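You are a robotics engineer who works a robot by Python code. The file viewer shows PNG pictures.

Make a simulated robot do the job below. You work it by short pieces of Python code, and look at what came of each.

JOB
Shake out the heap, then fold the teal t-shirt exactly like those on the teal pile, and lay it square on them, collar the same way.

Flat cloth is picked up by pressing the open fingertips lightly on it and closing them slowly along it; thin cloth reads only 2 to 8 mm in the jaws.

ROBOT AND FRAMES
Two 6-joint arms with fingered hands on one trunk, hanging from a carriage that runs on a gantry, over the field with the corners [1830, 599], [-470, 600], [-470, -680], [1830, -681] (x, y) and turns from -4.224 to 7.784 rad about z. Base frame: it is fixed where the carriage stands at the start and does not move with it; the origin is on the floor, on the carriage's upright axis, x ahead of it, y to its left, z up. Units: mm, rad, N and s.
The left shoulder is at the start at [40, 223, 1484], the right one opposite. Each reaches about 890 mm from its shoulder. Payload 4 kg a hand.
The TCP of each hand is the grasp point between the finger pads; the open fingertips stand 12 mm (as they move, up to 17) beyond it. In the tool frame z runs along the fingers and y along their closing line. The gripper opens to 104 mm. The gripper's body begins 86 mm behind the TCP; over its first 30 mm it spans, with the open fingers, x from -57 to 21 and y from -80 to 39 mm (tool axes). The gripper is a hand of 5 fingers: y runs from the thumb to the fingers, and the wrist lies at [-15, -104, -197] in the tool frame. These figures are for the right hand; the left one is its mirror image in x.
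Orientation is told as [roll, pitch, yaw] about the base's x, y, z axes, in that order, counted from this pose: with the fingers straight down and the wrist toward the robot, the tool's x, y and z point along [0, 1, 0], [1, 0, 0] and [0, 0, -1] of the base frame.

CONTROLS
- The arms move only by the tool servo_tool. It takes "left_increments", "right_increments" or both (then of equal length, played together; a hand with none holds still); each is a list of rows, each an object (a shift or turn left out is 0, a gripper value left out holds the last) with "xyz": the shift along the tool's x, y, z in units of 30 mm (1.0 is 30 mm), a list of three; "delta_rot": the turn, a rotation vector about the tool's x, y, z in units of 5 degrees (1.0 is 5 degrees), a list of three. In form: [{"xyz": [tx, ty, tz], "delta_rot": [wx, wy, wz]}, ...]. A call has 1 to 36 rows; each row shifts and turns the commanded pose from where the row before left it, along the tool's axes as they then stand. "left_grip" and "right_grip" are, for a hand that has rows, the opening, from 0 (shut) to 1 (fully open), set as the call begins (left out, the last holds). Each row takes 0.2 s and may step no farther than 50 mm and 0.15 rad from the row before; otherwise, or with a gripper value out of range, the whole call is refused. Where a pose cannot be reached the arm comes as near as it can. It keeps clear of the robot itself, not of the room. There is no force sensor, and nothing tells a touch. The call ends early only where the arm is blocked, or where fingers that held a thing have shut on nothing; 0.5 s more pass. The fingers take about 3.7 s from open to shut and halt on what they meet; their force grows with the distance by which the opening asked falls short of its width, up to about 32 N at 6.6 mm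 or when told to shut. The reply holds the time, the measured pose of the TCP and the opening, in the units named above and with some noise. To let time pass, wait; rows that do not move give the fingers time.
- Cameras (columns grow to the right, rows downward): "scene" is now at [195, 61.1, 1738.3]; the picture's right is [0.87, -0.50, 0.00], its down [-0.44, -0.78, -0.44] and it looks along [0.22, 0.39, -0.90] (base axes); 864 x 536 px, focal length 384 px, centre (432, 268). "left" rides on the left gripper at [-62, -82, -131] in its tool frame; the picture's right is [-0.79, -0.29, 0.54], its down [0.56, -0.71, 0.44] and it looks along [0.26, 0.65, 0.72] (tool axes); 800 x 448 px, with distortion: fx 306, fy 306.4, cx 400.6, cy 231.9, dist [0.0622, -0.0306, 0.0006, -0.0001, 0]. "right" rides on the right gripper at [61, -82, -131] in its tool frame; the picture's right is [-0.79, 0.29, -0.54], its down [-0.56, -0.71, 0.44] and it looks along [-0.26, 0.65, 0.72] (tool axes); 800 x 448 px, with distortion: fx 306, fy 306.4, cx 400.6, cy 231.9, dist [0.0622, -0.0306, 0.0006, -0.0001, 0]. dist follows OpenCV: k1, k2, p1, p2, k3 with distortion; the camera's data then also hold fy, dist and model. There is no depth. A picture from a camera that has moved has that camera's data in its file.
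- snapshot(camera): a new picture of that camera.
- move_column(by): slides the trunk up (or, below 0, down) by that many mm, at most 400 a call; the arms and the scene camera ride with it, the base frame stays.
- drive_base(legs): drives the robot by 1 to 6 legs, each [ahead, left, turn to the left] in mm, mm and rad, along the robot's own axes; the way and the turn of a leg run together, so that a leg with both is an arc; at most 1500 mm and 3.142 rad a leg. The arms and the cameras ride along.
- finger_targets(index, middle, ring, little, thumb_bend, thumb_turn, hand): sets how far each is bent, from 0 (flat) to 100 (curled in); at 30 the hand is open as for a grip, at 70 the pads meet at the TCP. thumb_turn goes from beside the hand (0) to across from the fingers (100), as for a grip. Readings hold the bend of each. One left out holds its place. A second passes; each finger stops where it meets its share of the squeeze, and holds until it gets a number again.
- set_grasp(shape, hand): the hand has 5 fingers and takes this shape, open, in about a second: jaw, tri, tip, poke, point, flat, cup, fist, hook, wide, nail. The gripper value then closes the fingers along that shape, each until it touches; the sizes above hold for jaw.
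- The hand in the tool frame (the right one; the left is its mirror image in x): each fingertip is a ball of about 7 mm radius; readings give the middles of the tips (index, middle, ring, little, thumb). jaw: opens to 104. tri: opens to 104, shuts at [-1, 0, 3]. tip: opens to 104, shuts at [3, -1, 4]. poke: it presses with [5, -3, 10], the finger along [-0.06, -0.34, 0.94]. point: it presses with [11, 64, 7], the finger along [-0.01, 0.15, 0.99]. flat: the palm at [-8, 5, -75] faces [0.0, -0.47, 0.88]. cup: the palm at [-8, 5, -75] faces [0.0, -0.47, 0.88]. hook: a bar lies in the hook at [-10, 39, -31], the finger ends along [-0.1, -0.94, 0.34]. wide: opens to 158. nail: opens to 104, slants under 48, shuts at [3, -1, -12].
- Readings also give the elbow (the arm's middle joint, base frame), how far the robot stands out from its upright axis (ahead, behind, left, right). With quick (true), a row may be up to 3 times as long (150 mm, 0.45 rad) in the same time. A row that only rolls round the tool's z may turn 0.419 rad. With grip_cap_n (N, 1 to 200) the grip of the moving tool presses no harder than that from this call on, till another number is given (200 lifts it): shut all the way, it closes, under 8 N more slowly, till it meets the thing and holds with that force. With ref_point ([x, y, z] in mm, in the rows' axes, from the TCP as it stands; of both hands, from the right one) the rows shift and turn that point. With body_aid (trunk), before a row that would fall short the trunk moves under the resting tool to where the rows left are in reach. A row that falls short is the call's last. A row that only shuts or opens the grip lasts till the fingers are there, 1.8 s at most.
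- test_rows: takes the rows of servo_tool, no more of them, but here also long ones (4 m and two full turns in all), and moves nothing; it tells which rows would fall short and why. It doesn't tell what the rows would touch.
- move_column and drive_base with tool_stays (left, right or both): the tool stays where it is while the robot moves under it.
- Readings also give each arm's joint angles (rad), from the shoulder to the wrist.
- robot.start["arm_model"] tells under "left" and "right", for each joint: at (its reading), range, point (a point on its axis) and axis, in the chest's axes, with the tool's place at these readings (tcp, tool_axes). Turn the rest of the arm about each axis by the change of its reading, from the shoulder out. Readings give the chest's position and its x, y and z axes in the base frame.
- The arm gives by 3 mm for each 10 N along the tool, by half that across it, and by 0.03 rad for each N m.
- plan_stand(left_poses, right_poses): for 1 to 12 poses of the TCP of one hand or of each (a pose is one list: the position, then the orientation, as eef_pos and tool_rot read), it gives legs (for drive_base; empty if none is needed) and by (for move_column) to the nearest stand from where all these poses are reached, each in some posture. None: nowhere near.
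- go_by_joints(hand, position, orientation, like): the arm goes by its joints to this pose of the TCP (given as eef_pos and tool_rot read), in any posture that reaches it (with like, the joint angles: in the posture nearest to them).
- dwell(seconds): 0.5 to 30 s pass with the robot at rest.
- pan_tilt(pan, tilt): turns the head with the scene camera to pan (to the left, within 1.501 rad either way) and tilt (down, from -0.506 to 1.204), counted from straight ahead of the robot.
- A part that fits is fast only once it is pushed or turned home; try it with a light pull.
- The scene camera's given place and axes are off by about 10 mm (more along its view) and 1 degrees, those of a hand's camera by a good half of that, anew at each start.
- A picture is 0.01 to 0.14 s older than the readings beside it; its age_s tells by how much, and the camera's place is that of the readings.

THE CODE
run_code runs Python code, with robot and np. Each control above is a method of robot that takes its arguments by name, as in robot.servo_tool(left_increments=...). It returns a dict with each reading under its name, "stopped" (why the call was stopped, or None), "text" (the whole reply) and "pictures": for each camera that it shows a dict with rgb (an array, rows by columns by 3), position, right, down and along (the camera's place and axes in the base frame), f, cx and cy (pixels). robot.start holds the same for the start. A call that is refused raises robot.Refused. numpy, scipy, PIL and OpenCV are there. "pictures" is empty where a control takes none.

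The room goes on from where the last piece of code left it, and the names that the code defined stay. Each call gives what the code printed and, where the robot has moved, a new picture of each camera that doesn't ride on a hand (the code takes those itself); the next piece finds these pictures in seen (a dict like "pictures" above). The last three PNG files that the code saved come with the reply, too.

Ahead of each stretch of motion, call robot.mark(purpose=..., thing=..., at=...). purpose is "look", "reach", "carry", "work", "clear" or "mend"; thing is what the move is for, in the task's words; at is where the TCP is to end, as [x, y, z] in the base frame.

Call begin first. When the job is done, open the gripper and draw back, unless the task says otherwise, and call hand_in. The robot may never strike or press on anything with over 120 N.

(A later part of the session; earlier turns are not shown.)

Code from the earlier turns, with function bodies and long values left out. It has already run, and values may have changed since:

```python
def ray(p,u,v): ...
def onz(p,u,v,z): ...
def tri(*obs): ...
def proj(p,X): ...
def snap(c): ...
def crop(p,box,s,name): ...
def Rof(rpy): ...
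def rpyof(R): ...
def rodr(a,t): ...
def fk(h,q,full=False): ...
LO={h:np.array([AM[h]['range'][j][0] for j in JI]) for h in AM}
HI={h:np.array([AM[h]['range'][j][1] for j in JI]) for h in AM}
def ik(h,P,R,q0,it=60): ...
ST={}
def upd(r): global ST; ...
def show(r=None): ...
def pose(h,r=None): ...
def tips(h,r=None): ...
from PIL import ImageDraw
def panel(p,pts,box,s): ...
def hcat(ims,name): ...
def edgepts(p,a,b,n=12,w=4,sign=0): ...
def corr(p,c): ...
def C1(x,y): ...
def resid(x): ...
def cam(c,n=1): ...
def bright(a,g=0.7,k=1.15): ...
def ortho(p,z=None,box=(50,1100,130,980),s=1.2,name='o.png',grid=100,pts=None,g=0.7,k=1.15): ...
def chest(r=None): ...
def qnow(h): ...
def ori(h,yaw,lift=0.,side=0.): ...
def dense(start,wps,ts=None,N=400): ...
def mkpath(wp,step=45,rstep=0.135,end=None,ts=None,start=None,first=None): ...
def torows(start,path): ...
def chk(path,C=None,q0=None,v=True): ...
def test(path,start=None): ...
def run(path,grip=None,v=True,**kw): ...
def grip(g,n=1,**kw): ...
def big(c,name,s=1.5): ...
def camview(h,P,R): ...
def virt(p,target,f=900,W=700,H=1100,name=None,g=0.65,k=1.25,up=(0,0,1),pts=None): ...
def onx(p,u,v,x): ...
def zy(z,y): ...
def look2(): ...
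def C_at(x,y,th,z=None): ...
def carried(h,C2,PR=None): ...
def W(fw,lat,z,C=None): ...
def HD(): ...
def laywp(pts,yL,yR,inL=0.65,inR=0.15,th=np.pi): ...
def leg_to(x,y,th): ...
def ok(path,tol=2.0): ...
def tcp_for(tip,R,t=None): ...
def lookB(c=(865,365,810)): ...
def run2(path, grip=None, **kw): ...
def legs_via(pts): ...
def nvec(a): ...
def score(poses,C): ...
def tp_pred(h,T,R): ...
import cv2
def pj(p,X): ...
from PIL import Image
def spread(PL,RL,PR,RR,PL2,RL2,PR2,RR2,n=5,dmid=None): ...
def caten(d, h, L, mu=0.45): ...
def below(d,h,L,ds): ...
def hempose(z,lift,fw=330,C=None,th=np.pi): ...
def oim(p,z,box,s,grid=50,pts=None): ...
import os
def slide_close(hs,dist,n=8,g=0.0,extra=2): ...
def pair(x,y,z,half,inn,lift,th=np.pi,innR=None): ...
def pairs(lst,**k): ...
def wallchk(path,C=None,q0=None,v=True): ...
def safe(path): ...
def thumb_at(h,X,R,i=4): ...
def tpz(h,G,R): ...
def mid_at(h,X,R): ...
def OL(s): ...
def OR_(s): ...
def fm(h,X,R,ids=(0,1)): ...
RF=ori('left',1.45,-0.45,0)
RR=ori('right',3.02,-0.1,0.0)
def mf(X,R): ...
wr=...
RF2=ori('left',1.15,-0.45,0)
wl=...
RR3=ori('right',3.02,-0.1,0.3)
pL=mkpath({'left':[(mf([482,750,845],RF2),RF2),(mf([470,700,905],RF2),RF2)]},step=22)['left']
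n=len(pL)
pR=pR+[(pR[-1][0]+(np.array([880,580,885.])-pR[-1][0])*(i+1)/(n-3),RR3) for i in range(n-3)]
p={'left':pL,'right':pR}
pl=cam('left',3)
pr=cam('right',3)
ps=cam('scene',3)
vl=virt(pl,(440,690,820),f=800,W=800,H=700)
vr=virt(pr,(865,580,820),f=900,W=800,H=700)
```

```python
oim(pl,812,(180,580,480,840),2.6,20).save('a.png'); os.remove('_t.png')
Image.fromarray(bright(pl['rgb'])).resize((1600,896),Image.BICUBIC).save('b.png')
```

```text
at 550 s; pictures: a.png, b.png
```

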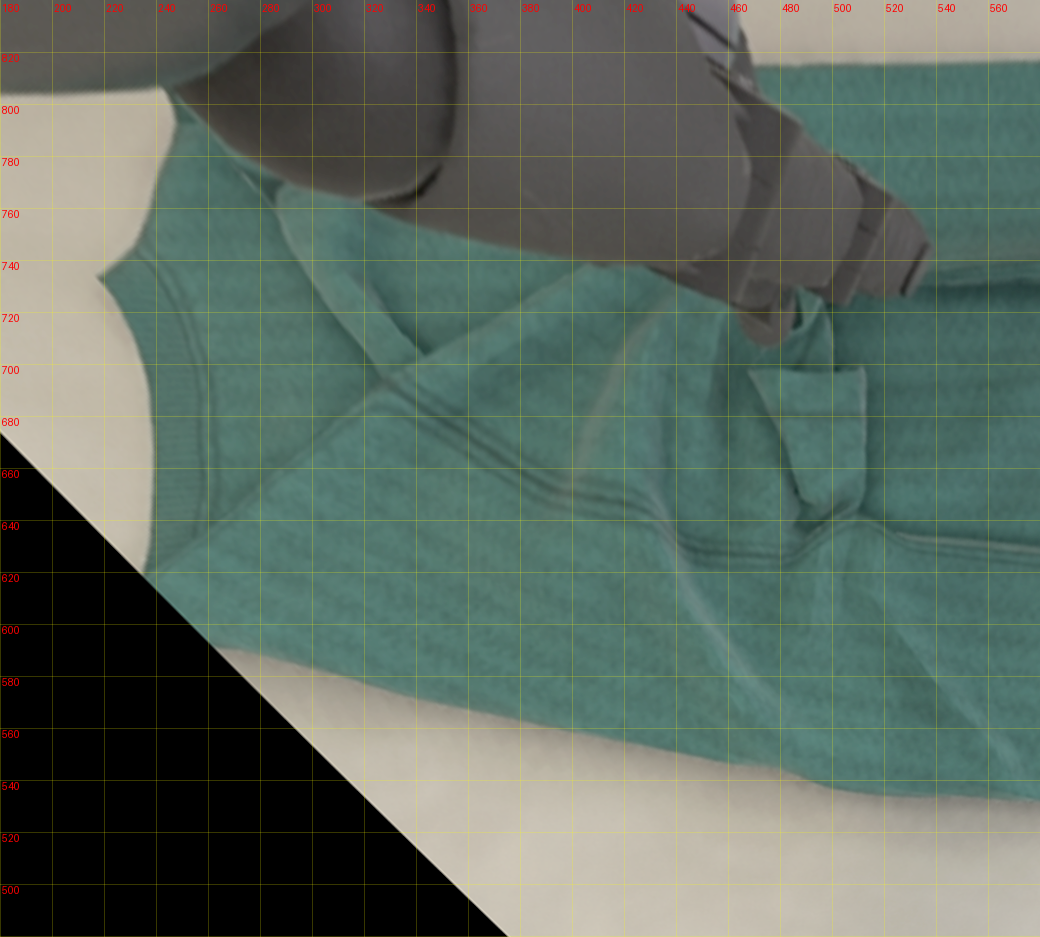

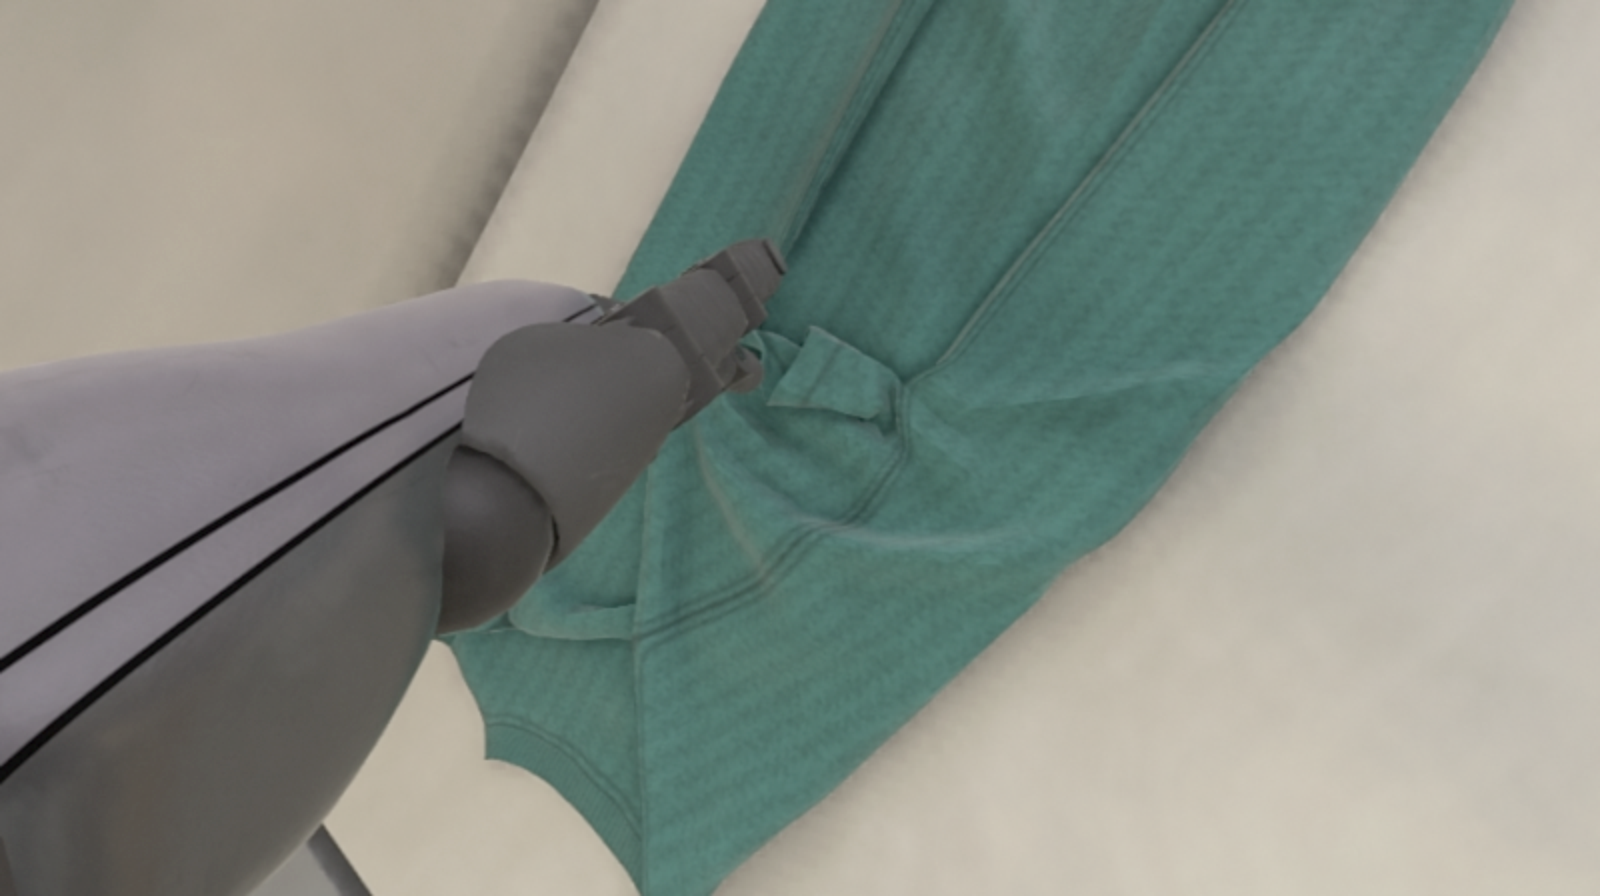

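```python
RL=ori('left',0.62,0.0)
robot.mark(purpose='mend',thing='near shoulder of the teal t-shirt',at=[295,654,816])
p=mkpath({'left':[(np.array([360,640,915.]),ori('left',0.85,-0.2)),(np.array([295,654,858.]),RL)]},step=36,end=18)
safe(p); run(p,grip={'left':0.29})
print(ST['left_fingertips'],ST['left_bend'],[ (k,v) for k,v in ST.items() if 'shape' in k or 'grasp' in k])
pl=cam('left',3); tl=tips('left'); print(tl.round(0))
oim(pl,809,(180,480,520,800),3.2,20,pts=tl[[0,1,2,4]]).save('a.png'); os.remove('_t.png')
```

```text
left 6 rows; worst 0.2 jump 0.21 margin 0.28 bad [] q [ 0.19  0.5   1.37  1.06 -1.28 -1.12]
left elbow y max 303 wrist y max 605 tcp y max 654 q1 min 0.05
left at [294.8 654.4 858.7] err [-0.2  0.4  0.7] 0.002 gap 96.1 t 551.5
[[-15.1, 95.8, -25.2], [10.4, 105.6, -18.9], [34.9, 96.6, -23.8], [58.5, 75.9, -36.9], [-39.4, 56.7, -47.0]] [0.0, 0.0, 0.0, 0.0, 70.0, 0.0] [('left_shape', 'flat'), ('right_shape', 'jaw')]
[[382. 698. 884.]
 [375. 724. 877.]
 [353. 739. 882.]
 [323. 746. 895.]
 [364. 655. 906.]]
at 551 s; pictures: scene, a.png
```

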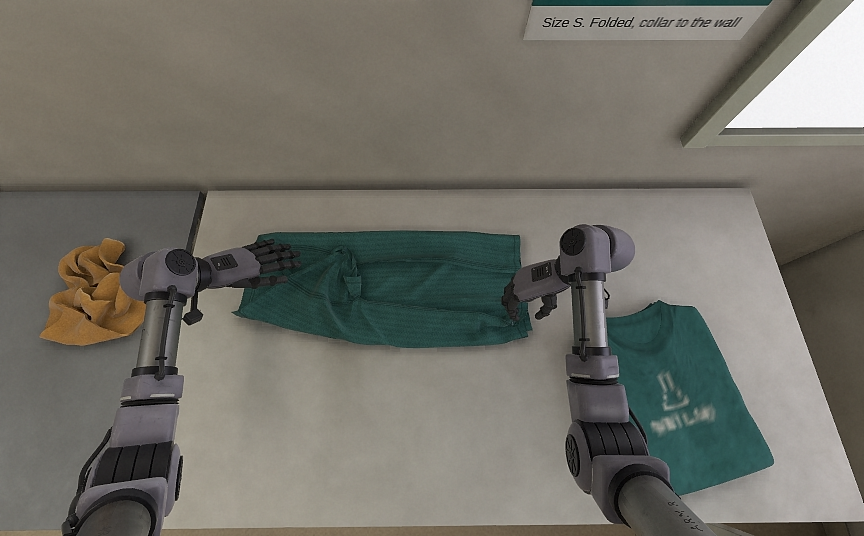

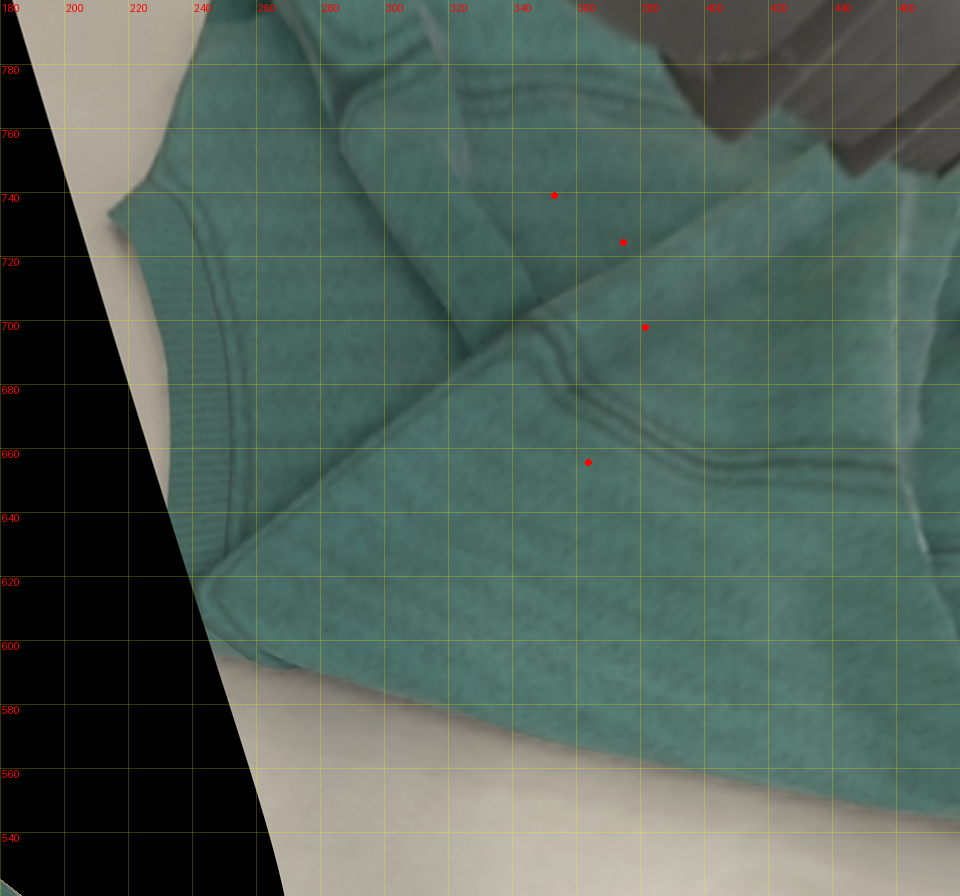

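```python
plA=pl
r=upd(robot.set_grasp(shape='jaw',hand='left'))
P0=pose('left')[0]; P1=np.array([295,653,838.]); n=12
p={'left':[(P0+(P1-P0)*(i+1)/n,RL) for i in range(n)]}
safe(p); run(p,grip={'left':0.3})
pl=cam('left',3); tl=tips('left'); print(tl.round(0)); ps=cam('scene',3)
hcat([oim(pl,812,(200,420,560,760),4,20,pts=tl[[0,1,2,4]]),oim(ps,812,(200,420,560,760),4,20)],'a.png'); os.remove('_t.png')
```

```text
left 12 rows; worst 0.0 jump 0.01 margin 0.73 bad [] q [ 0.21  0.48  1.3   1.06 -1.25 -1.18]
left elbow y max 308 wrist y max 605 tcp y max 654 q1 min 0.48
left at [296.2 653.4 837.2] err [ 1.2  0.4 -0.8] 0.006 gap 31.3 t 555.1
[[319. 660. 833.]
 [310. 675. 833.]
 [299. 690. 837.]
 [287. 707. 849.]
 [278. 640. 834.]]
at 555 s; pictures: scene, a.png
```

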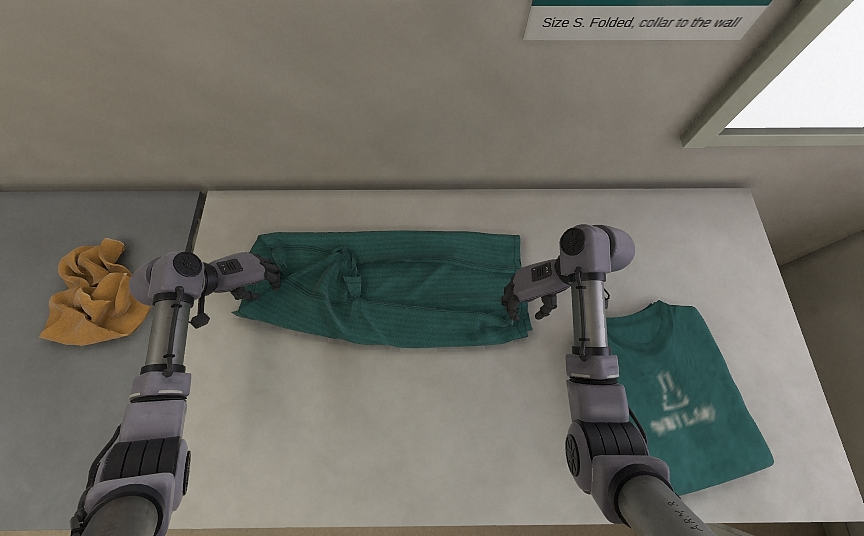

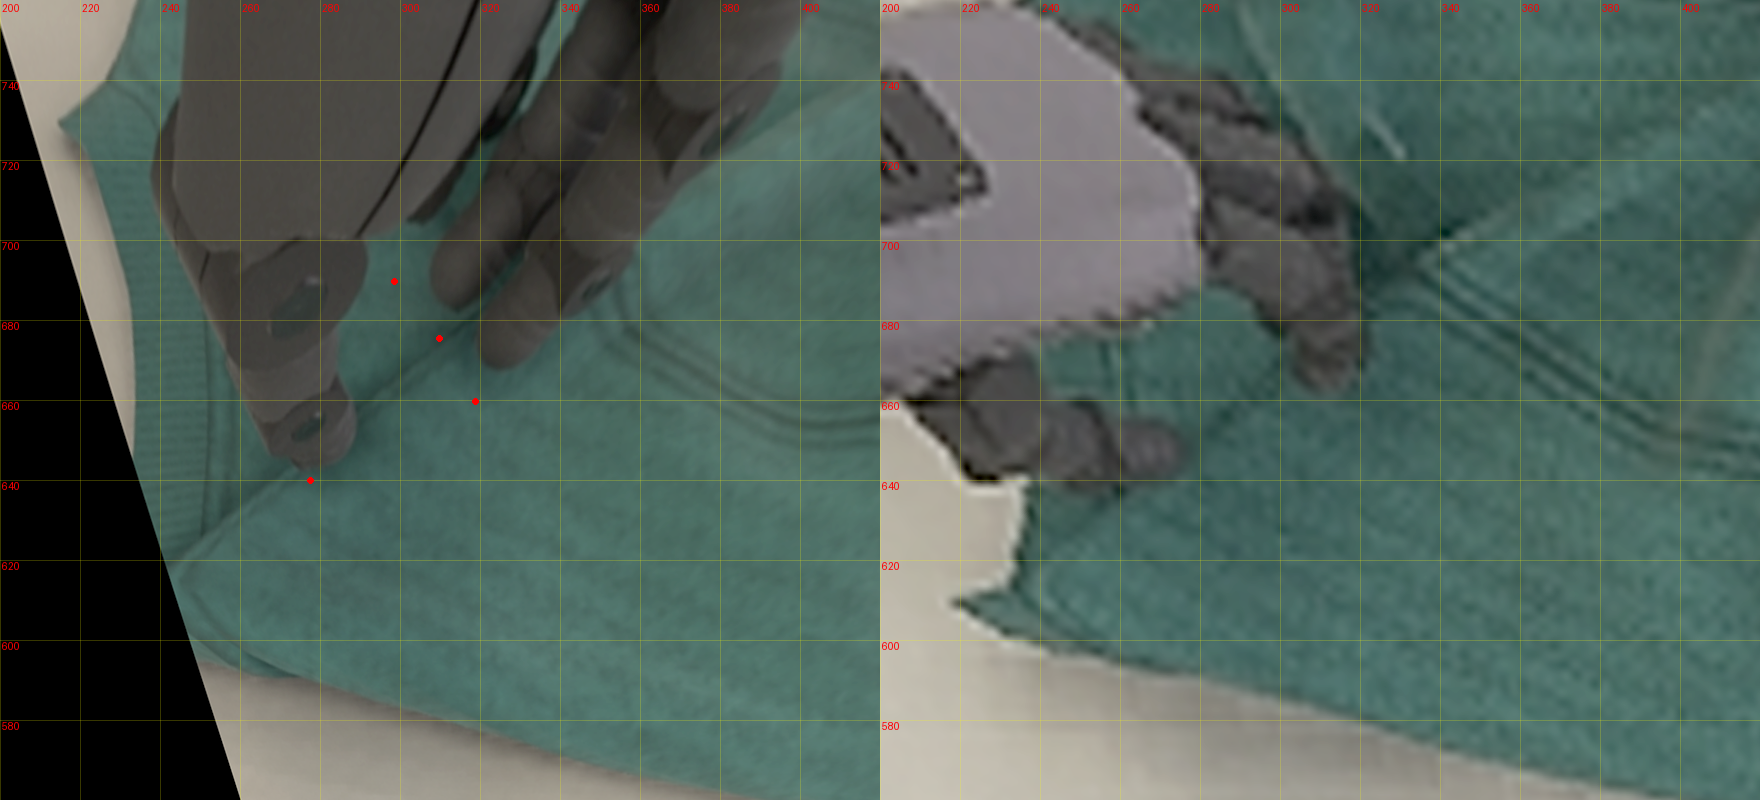

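```python
p=mkpath({'left':[(np.array([299,649,816.3]),RL)]},end=7)
safe(p); run(p)
slide_close(['left'],-4,n=7)
p=mkpath({'left':[(np.array([295,644,832.]),RL),(np.array([290,626,850.]),ori('left',0.7,0.0))]},step=16,first=9)
safe(p); run(p)
pl=cam('left',3); ps=cam('scene',3)
vl=virt(pl,(310,640,825),f=600,W=800,H=700); vs=virt(ps,(330,650,815),f=1800,W=800,H=700,up=(0,1,0))
hcat([vl['im'],vs['im']],'a.png')
```

```text
left 2 rows; worst 0.1 jump 0.03 margin 0.78 bad [] q [ 0.21  0.45  1.23  1.05 -1.21 -1.23]
left elbow y max 310 wrist y max 602 tcp y max 651 q1 min 0.45
left at [298.  649.3 816.7] err [-1.   0.3  0.4] 0.008 gap 31.3 t 555.9
left gap 0.0 pos [295.6, 646.8, 817.0] bend [68.0, 72.0, 72.0, 72.0, 74.0, 100.0] t 559.5 None
left 3 rows; worst 0.0 jump 0.1 margin 0.78 bad [] q [ 0.07  0.54  1.48  1.08 -1.18 -1.02]
left elbow y max 303 wrist y max 597 tcp y max 645 q1 min 0.47
left at [289.3 625.6 849.5] err [-0.7 -0.4 -0.5] 0.003 gap 0.0 t 560.6
at 561 s; pictures: scene, a.png
```

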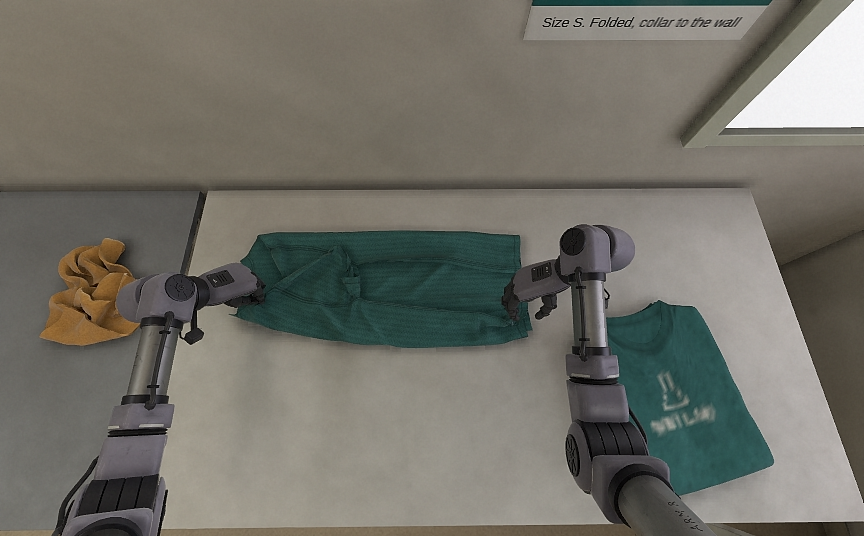

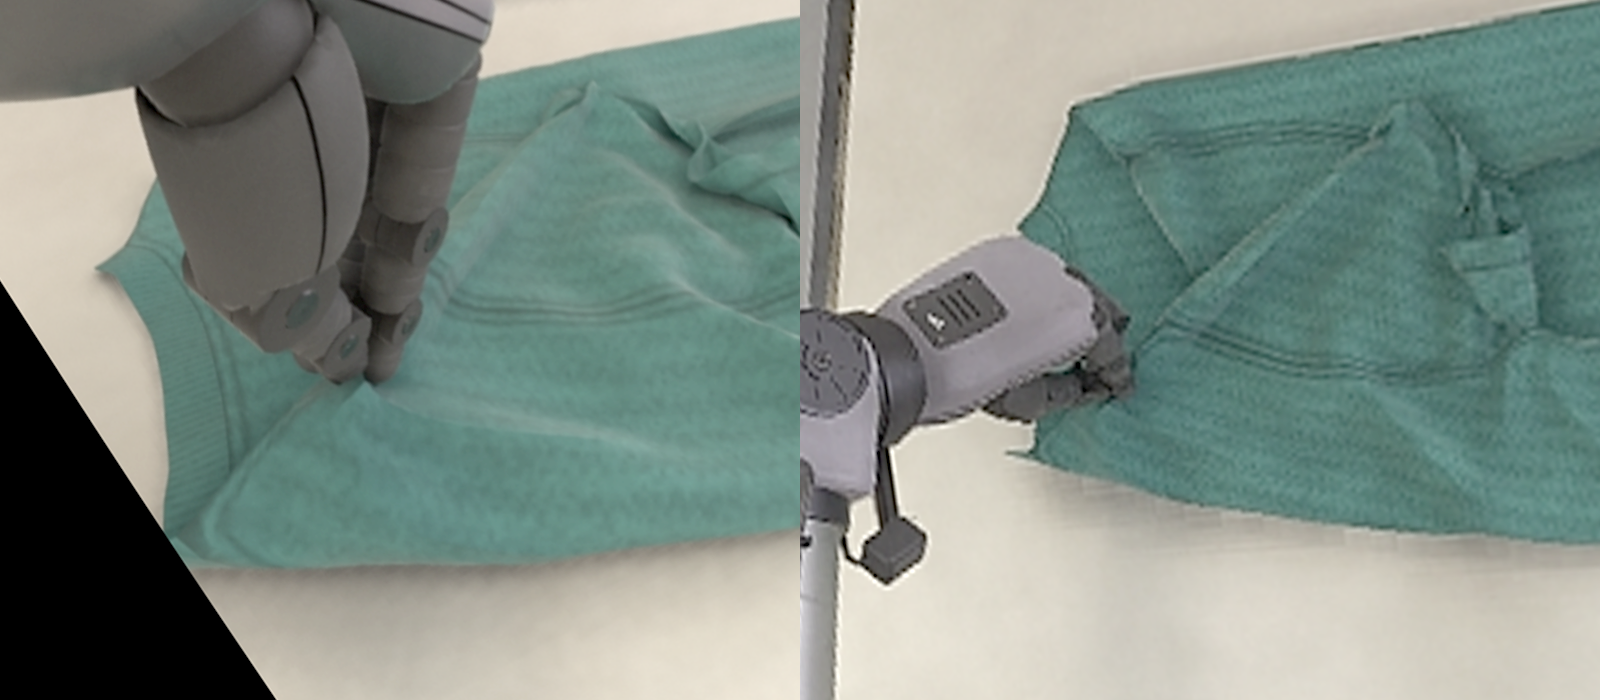

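```python
p=mkpath({'left':[(np.array([276,582,858.]),ori('left',0.85,0.0)),(np.array([264,546,843.]),ori('left',1.0,0.0))]},step=18)
safe(p); run(p)
pl=cam('left',3); ps=cam('scene',3)
hcat([oim(pl,806,(180,560,470,830),2.3,20),oim(ps,808,(180,560,470,830),2.3,20)],'a.png'); os.remove('_t.png')
```

```text
left 5 rows; worst 0.0 jump 0.09 margin 0.77 bad [] q [-0.31  0.7   1.74  1.04 -0.83 -0.63]
left elbow y max 241 wrist y max 549 tcp y max 610 q1 min 0.59
left at [264.8 546.  843.2] err [0.8 0.  0.2] 0.011 gap 0.0 t 562.3
at 562 s; pictures: scene, a.png
```

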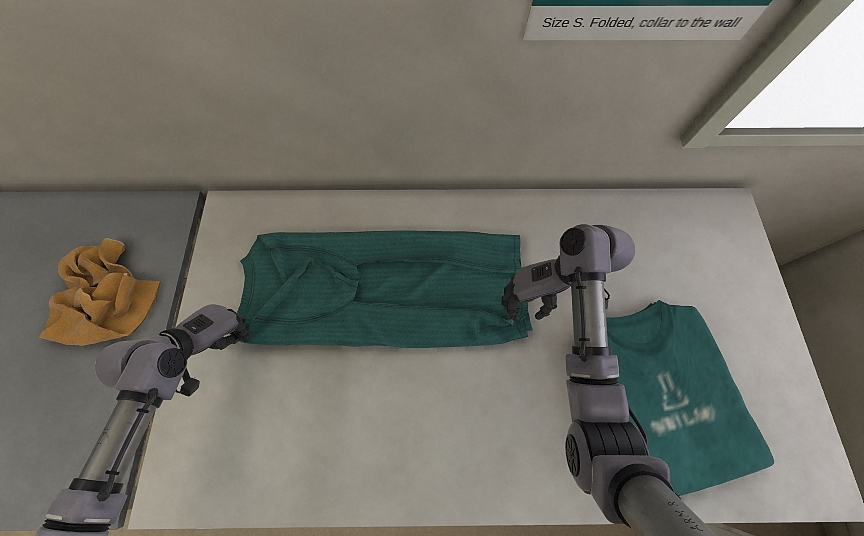

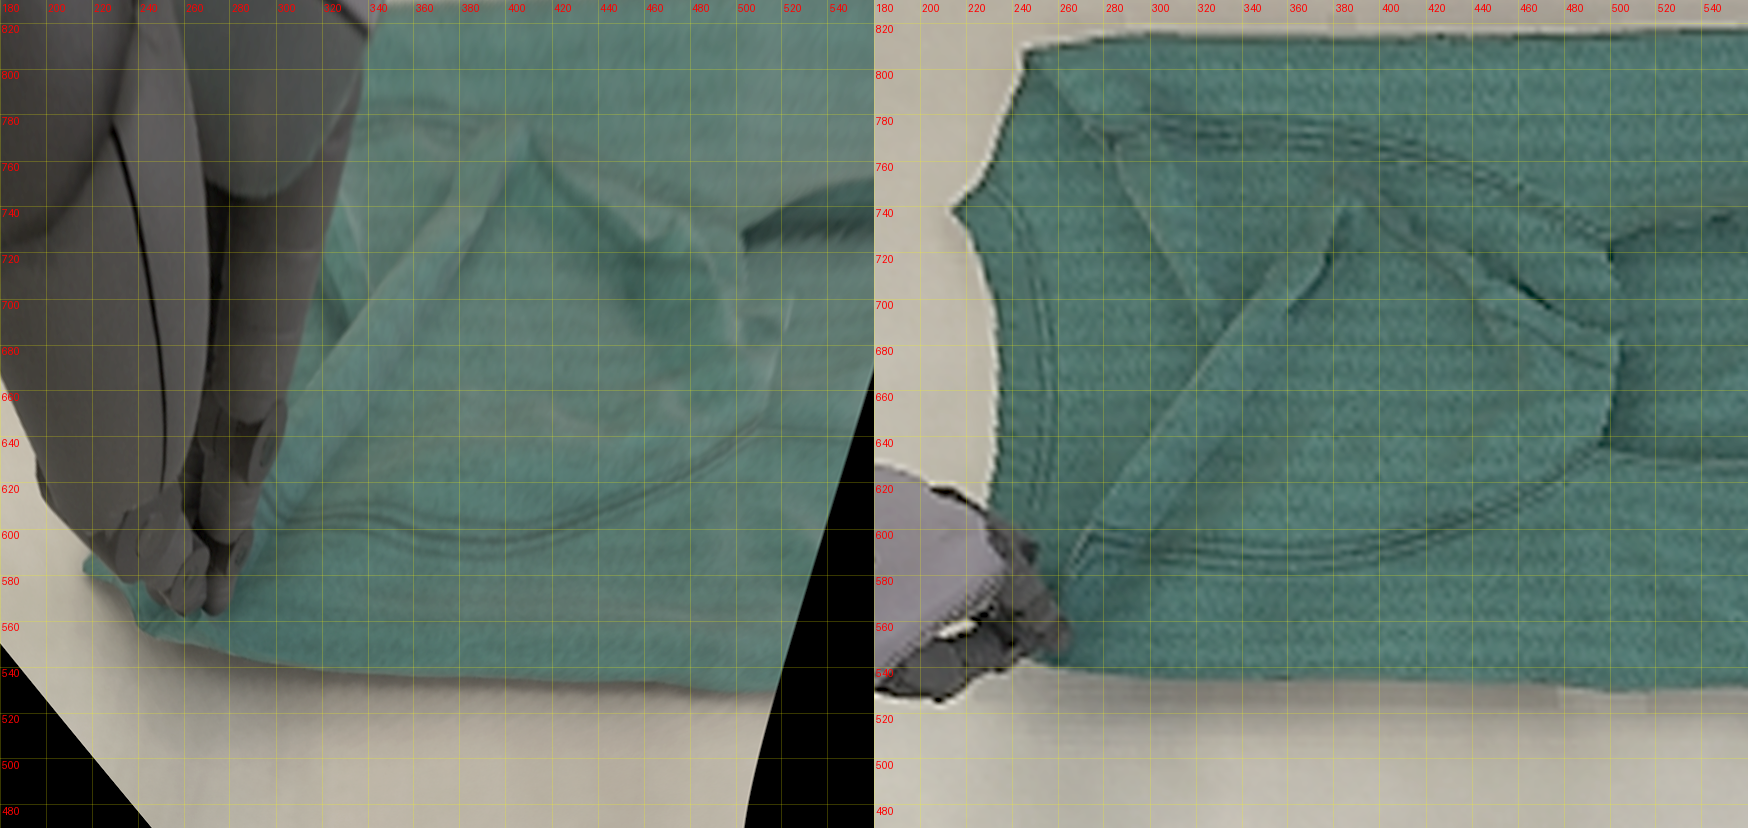

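```python
RL=ori('left',1.0,0.0)
p=mkpath({'left':[(np.array([262,541,829.]),RL),(np.array([263,544,820.]),RL)]},step=9)
safe(p); run(p)
robot.mark(purpose='clear',thing='near shoulder of the teal t-shirt',at=[280,470,900])
a=[(np.array([263,544,820.5]),RL),(np.array([263,544,823.]),RL),(np.array([263,543,836.]),RL)]
b=mkpath({'left':[(np.array([264,538,868.]),RL),(np.array([300,440,915.]),ori('left',1.1,0.0))]},step=40,first=20,start={'left':a[-1]})['left']
p={'left':a+b}
safe(p); run2(p,grip={'left':0.25})
pl=cam('left',3); ps=cam('scene',4); pr=cam('right',3)
ortho(ps,z=808,box=(150,950,400,860),s=1.8,name='a.png',grid=50)
hcat([oim(pl,808,(180,560,470,830),2.3,20),oim(pr,812,(760,960,490,680),4.3,20)],'b.png'); os.remove('_t.png')
```

```text
left 3 rows; worst 0.1 jump 0.03 margin 0.79 bad [] q [-0.28  0.65  1.66  1.05 -0.82 -0.71]
left elbow y max 168 wrist y max 464 tcp y max 544 q1 min 0.65
left at [263.6 544.1 819.5] err [ 0.6  0.1 -0.5] 0.003 gap 0.0 t 563.5
left 8 rows; worst 0.1 jump 0.32 margin 0.17 bad [] q [-0.99  1.11  2.15  0.34 -0.35  0.42]
left elbow y max 168 wrist y max 464 tcp y max 544 q1 min 0.65
left at [298.7 440.  915.3] err [-1.3  0.   0.3] 0.005 gap 26.4 t 565.6
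at 566 s; pictures: scene, a.png, b.png
```

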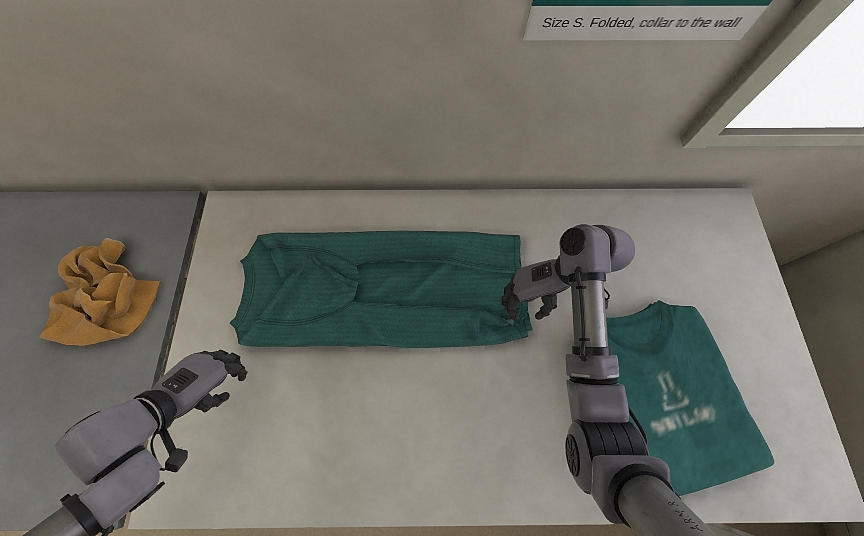

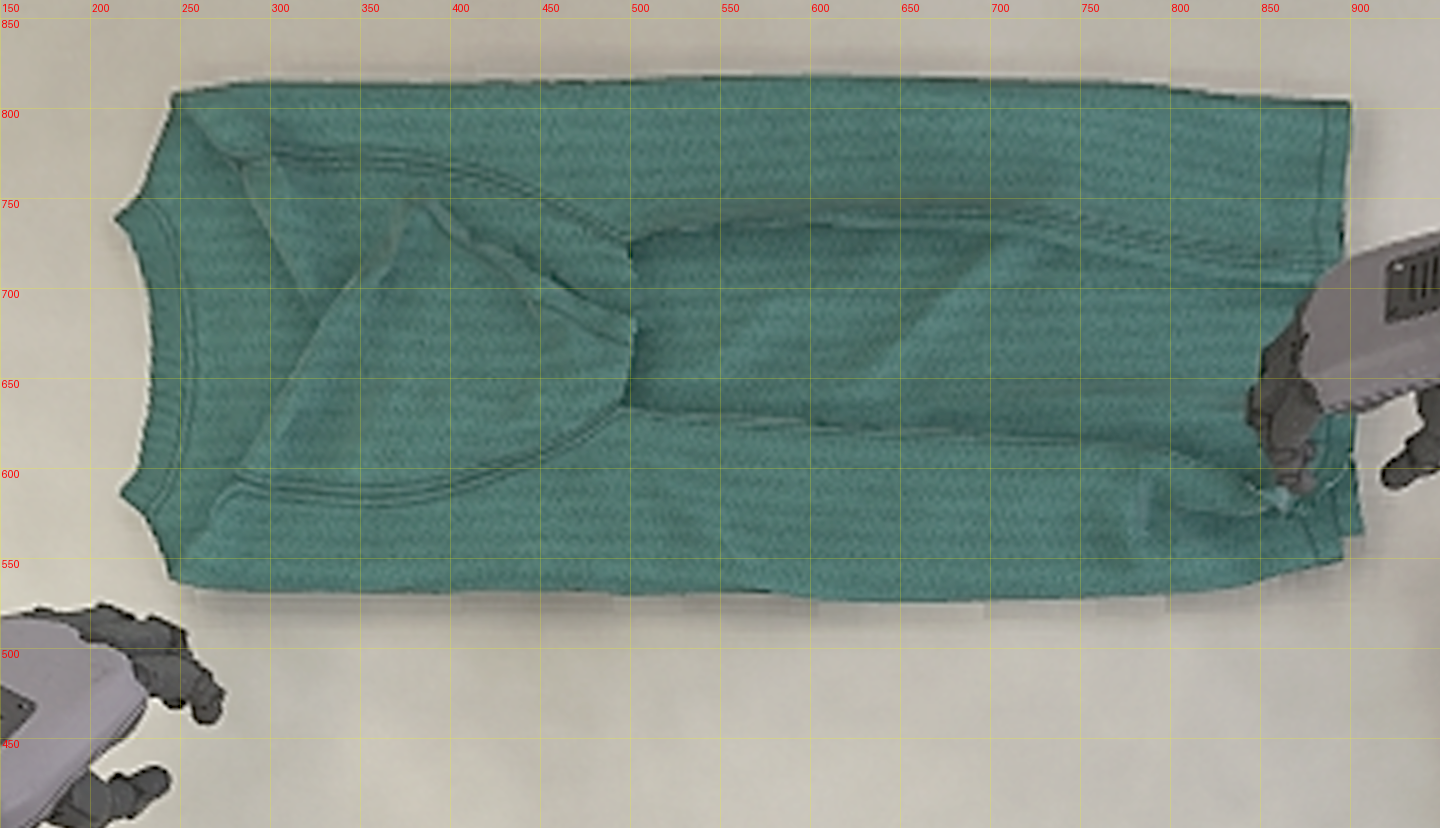

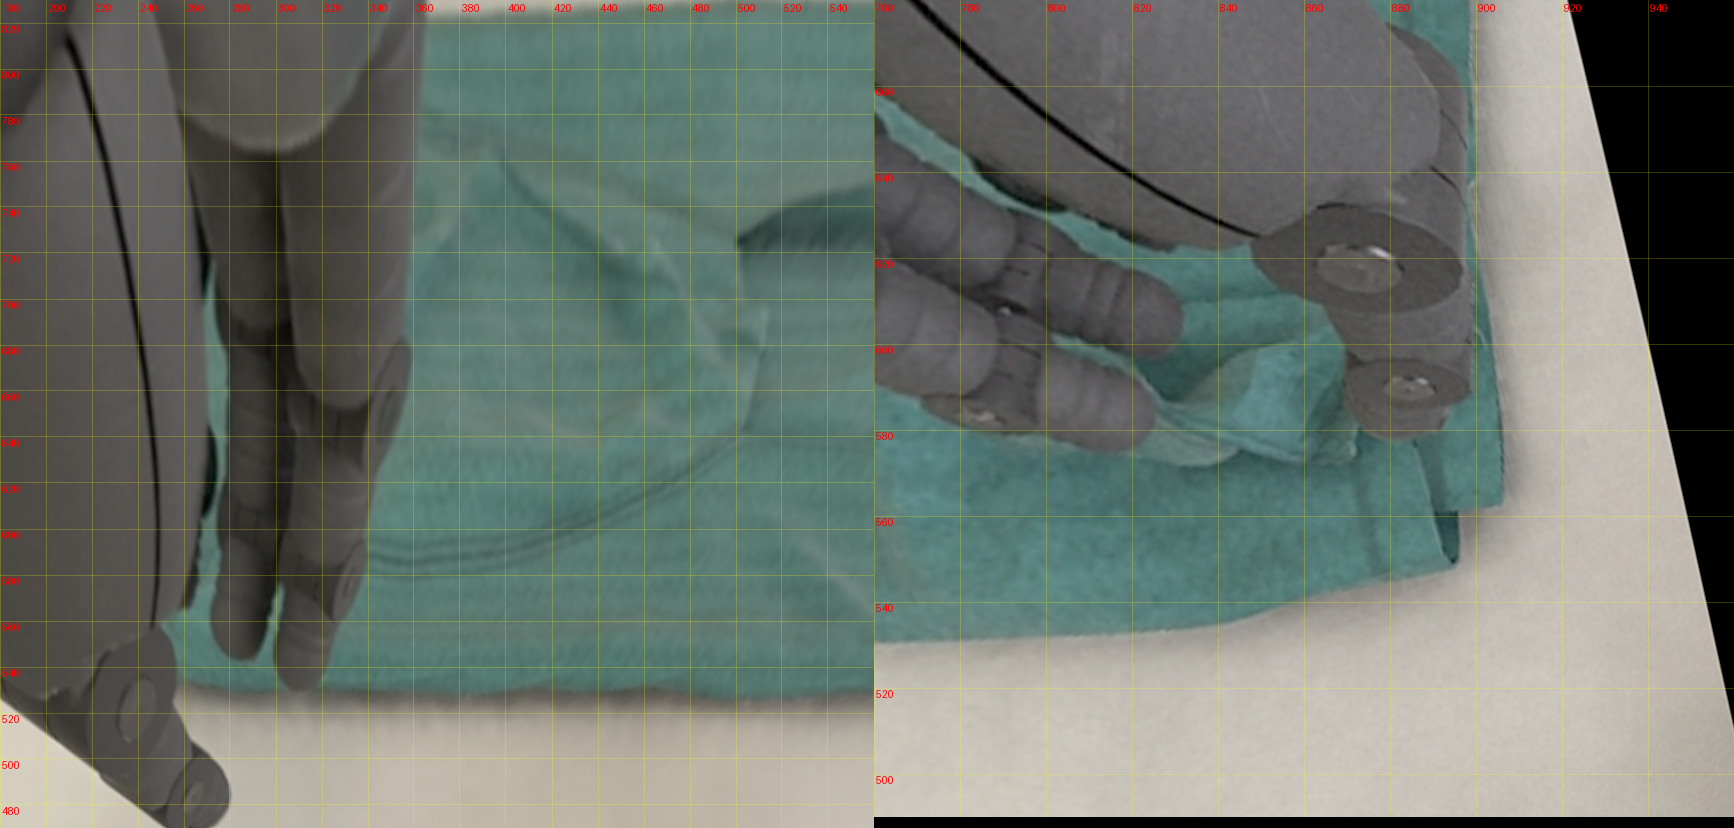

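```python
def seval(poses,C):
    m,qs=score(poses,C); cp,cR=C; ey=0; wy=0
    for h in qs:
        for q in qs[h]:
            P,RR_,pts,axs=fk(h,np.array(q),True); ey=max(ey,(cp+cR@pts[2])[1]); wy=max(wy,(cp+cR@pts[4])[1])
    return float(m),float(ey),float(wy),qs
res=[]
for th in [0,0.2,0.4]:
  for yl,yr in [(-0.3,0.5),(-0.15,0.75),(-0.3,0.9)]:
    for by in [440,500,560]:
      for bx in [380,450]:
        poses={'left':[((865,778,812),ori('left',yl,0.0)),((760,778,990),ori('left',yl,0.2))],'right':[((868,572,812),ori('right',yr,0.0)),((760,572,990),ori('right',yr,0.2))]}
        m,ey,wy,qs=seval(poses,C_at(bx,by,th,1450)); res.append((round(m,3),round(ey),round(wy),th,yl,yr,bx,by,qs))
res.sort(key=lambda t:-t[0])
for r_ in res[:14]: print(r_[:8])
print(res[0][8]); print(LO,HI)
```

```text
(-0.499, 730, 859, 0.4, -0.3, 0.9, 380, 560)
(-0.596, 698, 851, 0.4, -0.3, 0.9, 450, 560)
(-0.667, 739, 835, 0.2, -0.3, 0.9, 380, 560)
(-0.814, 708, 833, 0.4, -0.3, 0.9, 380, 500)
(-0.88, 717, 858, 0.4, -0.15, 0.75, 380, 560)
(-0.913, 730, 859, 0.4, -0.3, 0.5, 380, 560)
(-0.977, 685, 850, 0.4, -0.15, 0.75, 450, 560)
(-0.996, 777, 835, 0.2, -0.3, 0.9, 450, 440)
(-1.05, 728, 814, 0.2, -0.15, 0.75, 380, 560)
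(-1.053, 818, 834, 0, -0.3, 0.5, 380, 500)
(-1.21, 698, 812, 0.4, -0.15, 0.75, 380, 500)
(-1.22, 737, 814, 0.2, -0.15, 0.75, 450, 440)
(-1.299, 722, 834, 0.2, -0.3, 0.9, 450, 560)
(-1.301, 788, 814, 0, -0.15, 0.75, 450, 500)
{'left': [[0.35, -0.34, 0.87, 0.09, -0.71, -0.72], [-0.11, -0.4, 2.0, 0.14, -1.3, -0.91]], 'right': [[0.0, -0.09, 1.42, 0.28, -0.87, -0.65], [-0.4, -0.36, 2.28, 0.23, -1.2, -0.77]]}
{'left': array([-1.152, -0.401,  0.035, -2.862, -2.007, -3.002]), 'right': array([-1.152, -0.401,  0.035, -2.862, -2.007, -3.002])} {'left': array([2.967, 2.566, 2.513, 2.862, 2.007, 3.002]), 'right': array([2.967, 2.566, 2.513, 2.862, 2.007, 3.002])}
at 566 s; pictures: none, as the robot has not moved
```

```python
RL=ori('left',0.6,0.0); RR=ori('right',2.9,0.0)
robot.mark(purpose='work',thing='folded strip of the teal t-shirt',at=[375,445,815])
wl=[(np.array([368,548,862.]),RL),(np.array([375,556,815.]),RL)]
wr=[(np.array([782,558,868.]),RR),(np.array([772,553,815.]),RR)]
p1=mkpath({'left':wl,'right':wr},step=36,end=8)
p2=mkpath({'left':[(np.array([375,446,814.8]),RL)],'right':[(np.array([772,443,814.8]),RR)]},step=18,first=8,end=8,start={'left':wl[-1],'right':wr[-1]})
p={h:p1[h]+p2[h] for h in p1}
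safe(p); run(p)
ps=cam('scene',4)
ortho(ps,z=808,box=(150,950,330,790),s=1.8,name='a.png',grid=50)
```

```text
left 16 rows; worst 0.2 jump 0.49 margin 0.34 bad [] q [-0.5   0.51  1.94  0.99 -0.98 -0.99]
right 16 rows; worst 0.1 jump 0.1 margin 0.1 bad [] q [-0.34 -0.3   1.92  0.36 -1.48 -1.47]
left elbow y max 199 wrist y max 509 tcp y max 556 q1 min 0.39
right elbow y max 309 wrist y max 624 tcp y max 575 q1 min -0.3
right hand would fall short: row 4, 5, 10, 11, 12, 13, 14, 15, 16 (row 4: the arm would meet the robot's body; short by 12.0 mm and 0.052 rad; another posture of the arm reaches the last pose; with body_aid the robot looks for a place from which the rows are in reach)
left fingertips at the last pose, as now bent (base frame): [[396.0, 451.0, 811.0], [386.0, 465.0, 811.0], [376.0, 480.0, 815.0], [366.0, 498.0, 827.0], [358.0, 434.0, 812.0]]
right fingertips at the last pose, as now bent (base fr
Traceback (most recent call last):
  File "code215", line 8, in <module>
    safe(p); run(p)
    ~~~~^^^
  File "code141", line 10, in safe
    chk(path); w,o=wallchk(path); ok(path)
                                  ~~^^^^^^
  File "code70", line 5, in ok
    if 'every row is in reach' not in r['text']: print(r['text'][:500]);raise RuntimeError('not in reach')
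                                                                        ^^^^^^^^^^^^^^^^^^^^^^^^^^^^^^^^^^
RuntimeError: not in reach
at 566 s; pictures: scene
```

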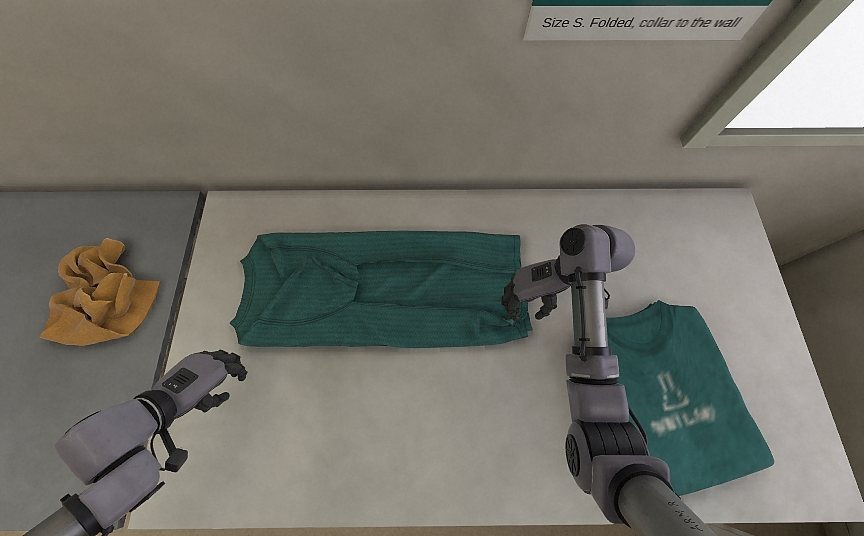

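```python
robot.mark(purpose='reach',thing='folded strip of the teal t-shirt',at=[760,553,815])
r=upd(robot.drive_base(legs=legs_via([(563,174,1.565)]),tool_stays='left')); print(r.get('stopped')); show()
RL=ori('left',0.6,0.0); RR=ori('right',2.75,0.0)
wl=[(np.array([358,548,862.]),RL),(np.array([365,556,815.]),RL)]
wr=[(np.array([758,560,862.]),RR),(np.array([756,553,815.]),RR)]
p1=mkpath({'left':wl,'right':wr},step=36,end=8)
p2=mkpath({'left':[(np.array([365,446,814.8]),RL)],'right':[(np.array([756,443,814.8]),RR)]},step=18,first=8,end=8,start={'left':wl[-1],'right':wr[-1]})
p={h:p1[h]+p2[h] for h in p1}
safe(p)
robot.mark(purpose='work',thing='folded strip of the teal t-shirt',at=[756,443,815])
run(p)
ps=cam('scene',4)
ortho(ps,z=808,box=(150,950,330,790),s=1.8,name='a.png',grid=50)
```

```text
None
time_s 568.7; left_eef_pos [303.7, 440.5, 915.1]; left_tool_rot [0.005, 0.002, 1.1]; left_finger_gap 26.4; right_eef_pos [765.5, 580.4, 884.8]; right_tool_rot [0.3, 0.091, 3.049]; right_finger_gap 33.2; robot x, y, heading [569.5, 173.4, 1.569]; chest position [567.5, 174.2, 1401.2]; trunk travel left (down, up) [-574.0, 226.0]; 
left 15 rows; worst 0.2 jump 0.16 margin 0.21 bad [] q [-0.46  0.09  2.02  0.63 -1.18 -1.04]
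right 15 rows; worst 0.2 jump 0.14 margin 0.13 bad [] q [-0.4   0.06  1.99  0.66 -1.34 -1.23]
left elbow y max 196 wrist y max 509 tcp y max 556 q1 min 0.07
right elbow y max 306 wrist y max 621 tcp y max 576 q1 min 0.04
left at [364.2 446.2 815.9] err [-0.8  0.2  1.1] 0.003 gap 26.0 t 572.1
right at [755.5 443.9 815.4] err [-0.5  0.9  0.6] 0.004 gap 32.9 t 572.1
at 572 s; pictures: scene, a.png
```

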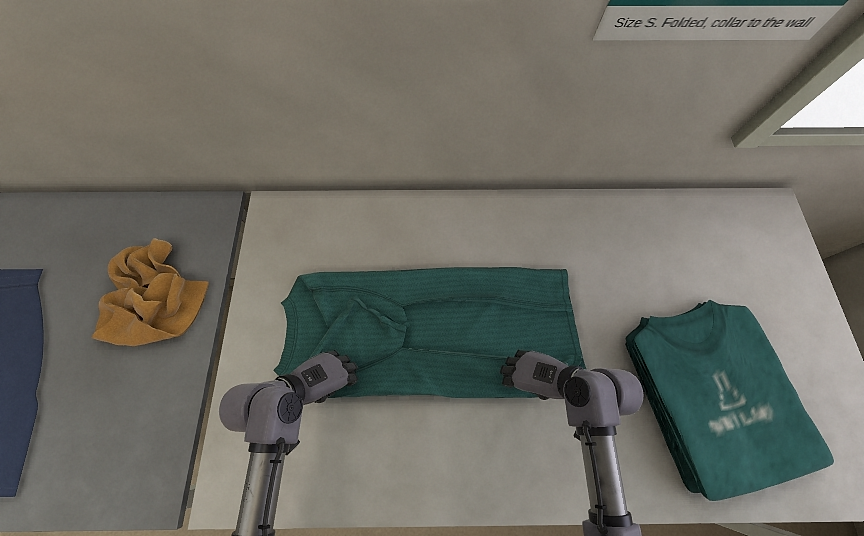

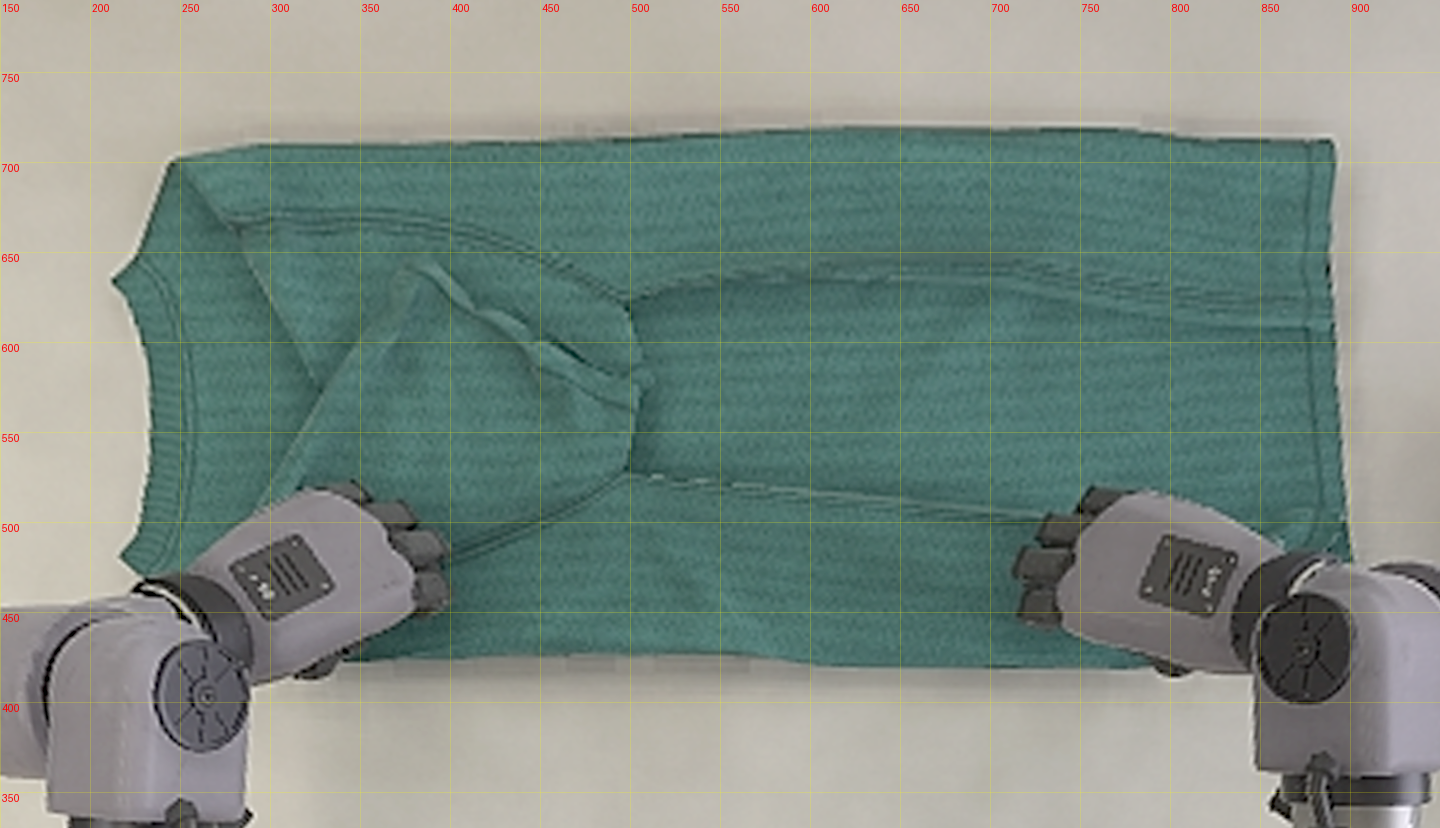

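```python
def rortho(p,z,c,az,half=(200,230),s=2.2,grid=20,pts=None):
    # picture with 'up' along azimuth az, centred on c; labels are offsets from c
    u=np.array([np.cos(az),np.sin(az)]); r_=np.array([np.sin(az),-np.cos(az)])
    a=np.arange(-half[0],half[0],1/s); b=np.arange(half[1],-half[1],-1/s); A,B=np.meshgrid(a,b)
    Wd=np.stack([c[0]+A.ravel()*r_[0]+B.ravel()*u[0],c[1]+A.ravel()*r_[1]+B.ravel()*u[1],np.full(A.size,z)],1)
    uv=proj(p,Wd).astype(np.float32); uv[(Wd-p['position'])@p['along']<30]=-100
    im=Image.fromarray(bright(cv2.remap(p['rgb'],uv[:,0].reshape(A.shape),uv[:,1].reshape(A.shape),cv2.INTER_CUBIC),0.7,1.15)); d=ImageDraw.Draw(im,'RGBA')
    for x in range(-half[0]//grid*grid+grid,half[0],grid):
        d.line([((x+half[0])*s,0),((x+half[0])*s,im.height)],fill=(255,255,0,50)); d.text(((x+half[0])*s+1,2),str(x),fill=(255,0,0,255))
    for y in range(-half[1]//grid*grid+grid,half[1],grid):
        d.line([(0,(half[1]-y)*s),(im.width,(half[1]-y)*s)],fill=(255,255,0,50)); d.text((2,(half[1]-y)*s),str(y),fill=(255,0,0,255))
    if pts is not None:
        for P in pts:
            v=np.array(P[:2])-c; x=(v@r_+half[0])*s; y=(half[1]-v@u)*s; d.ellipse([x-3,y-3,x+3,y+3],fill=(255,0,0,255))
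    return im
AZ=np.radians(103.5); PC=np.array([1168.,428.])
rortho(ps,847,PC,AZ,s=2.4).save('a.png'); psPile=ps; print(ps['position'])
rortho(ps,808,np.array([390.,568.]),np.pi,s=2.4).save('b.png')
```

```text
[ 559.723  379.721 1672.098]
at 572 s; pictures: a.png, b.png
```

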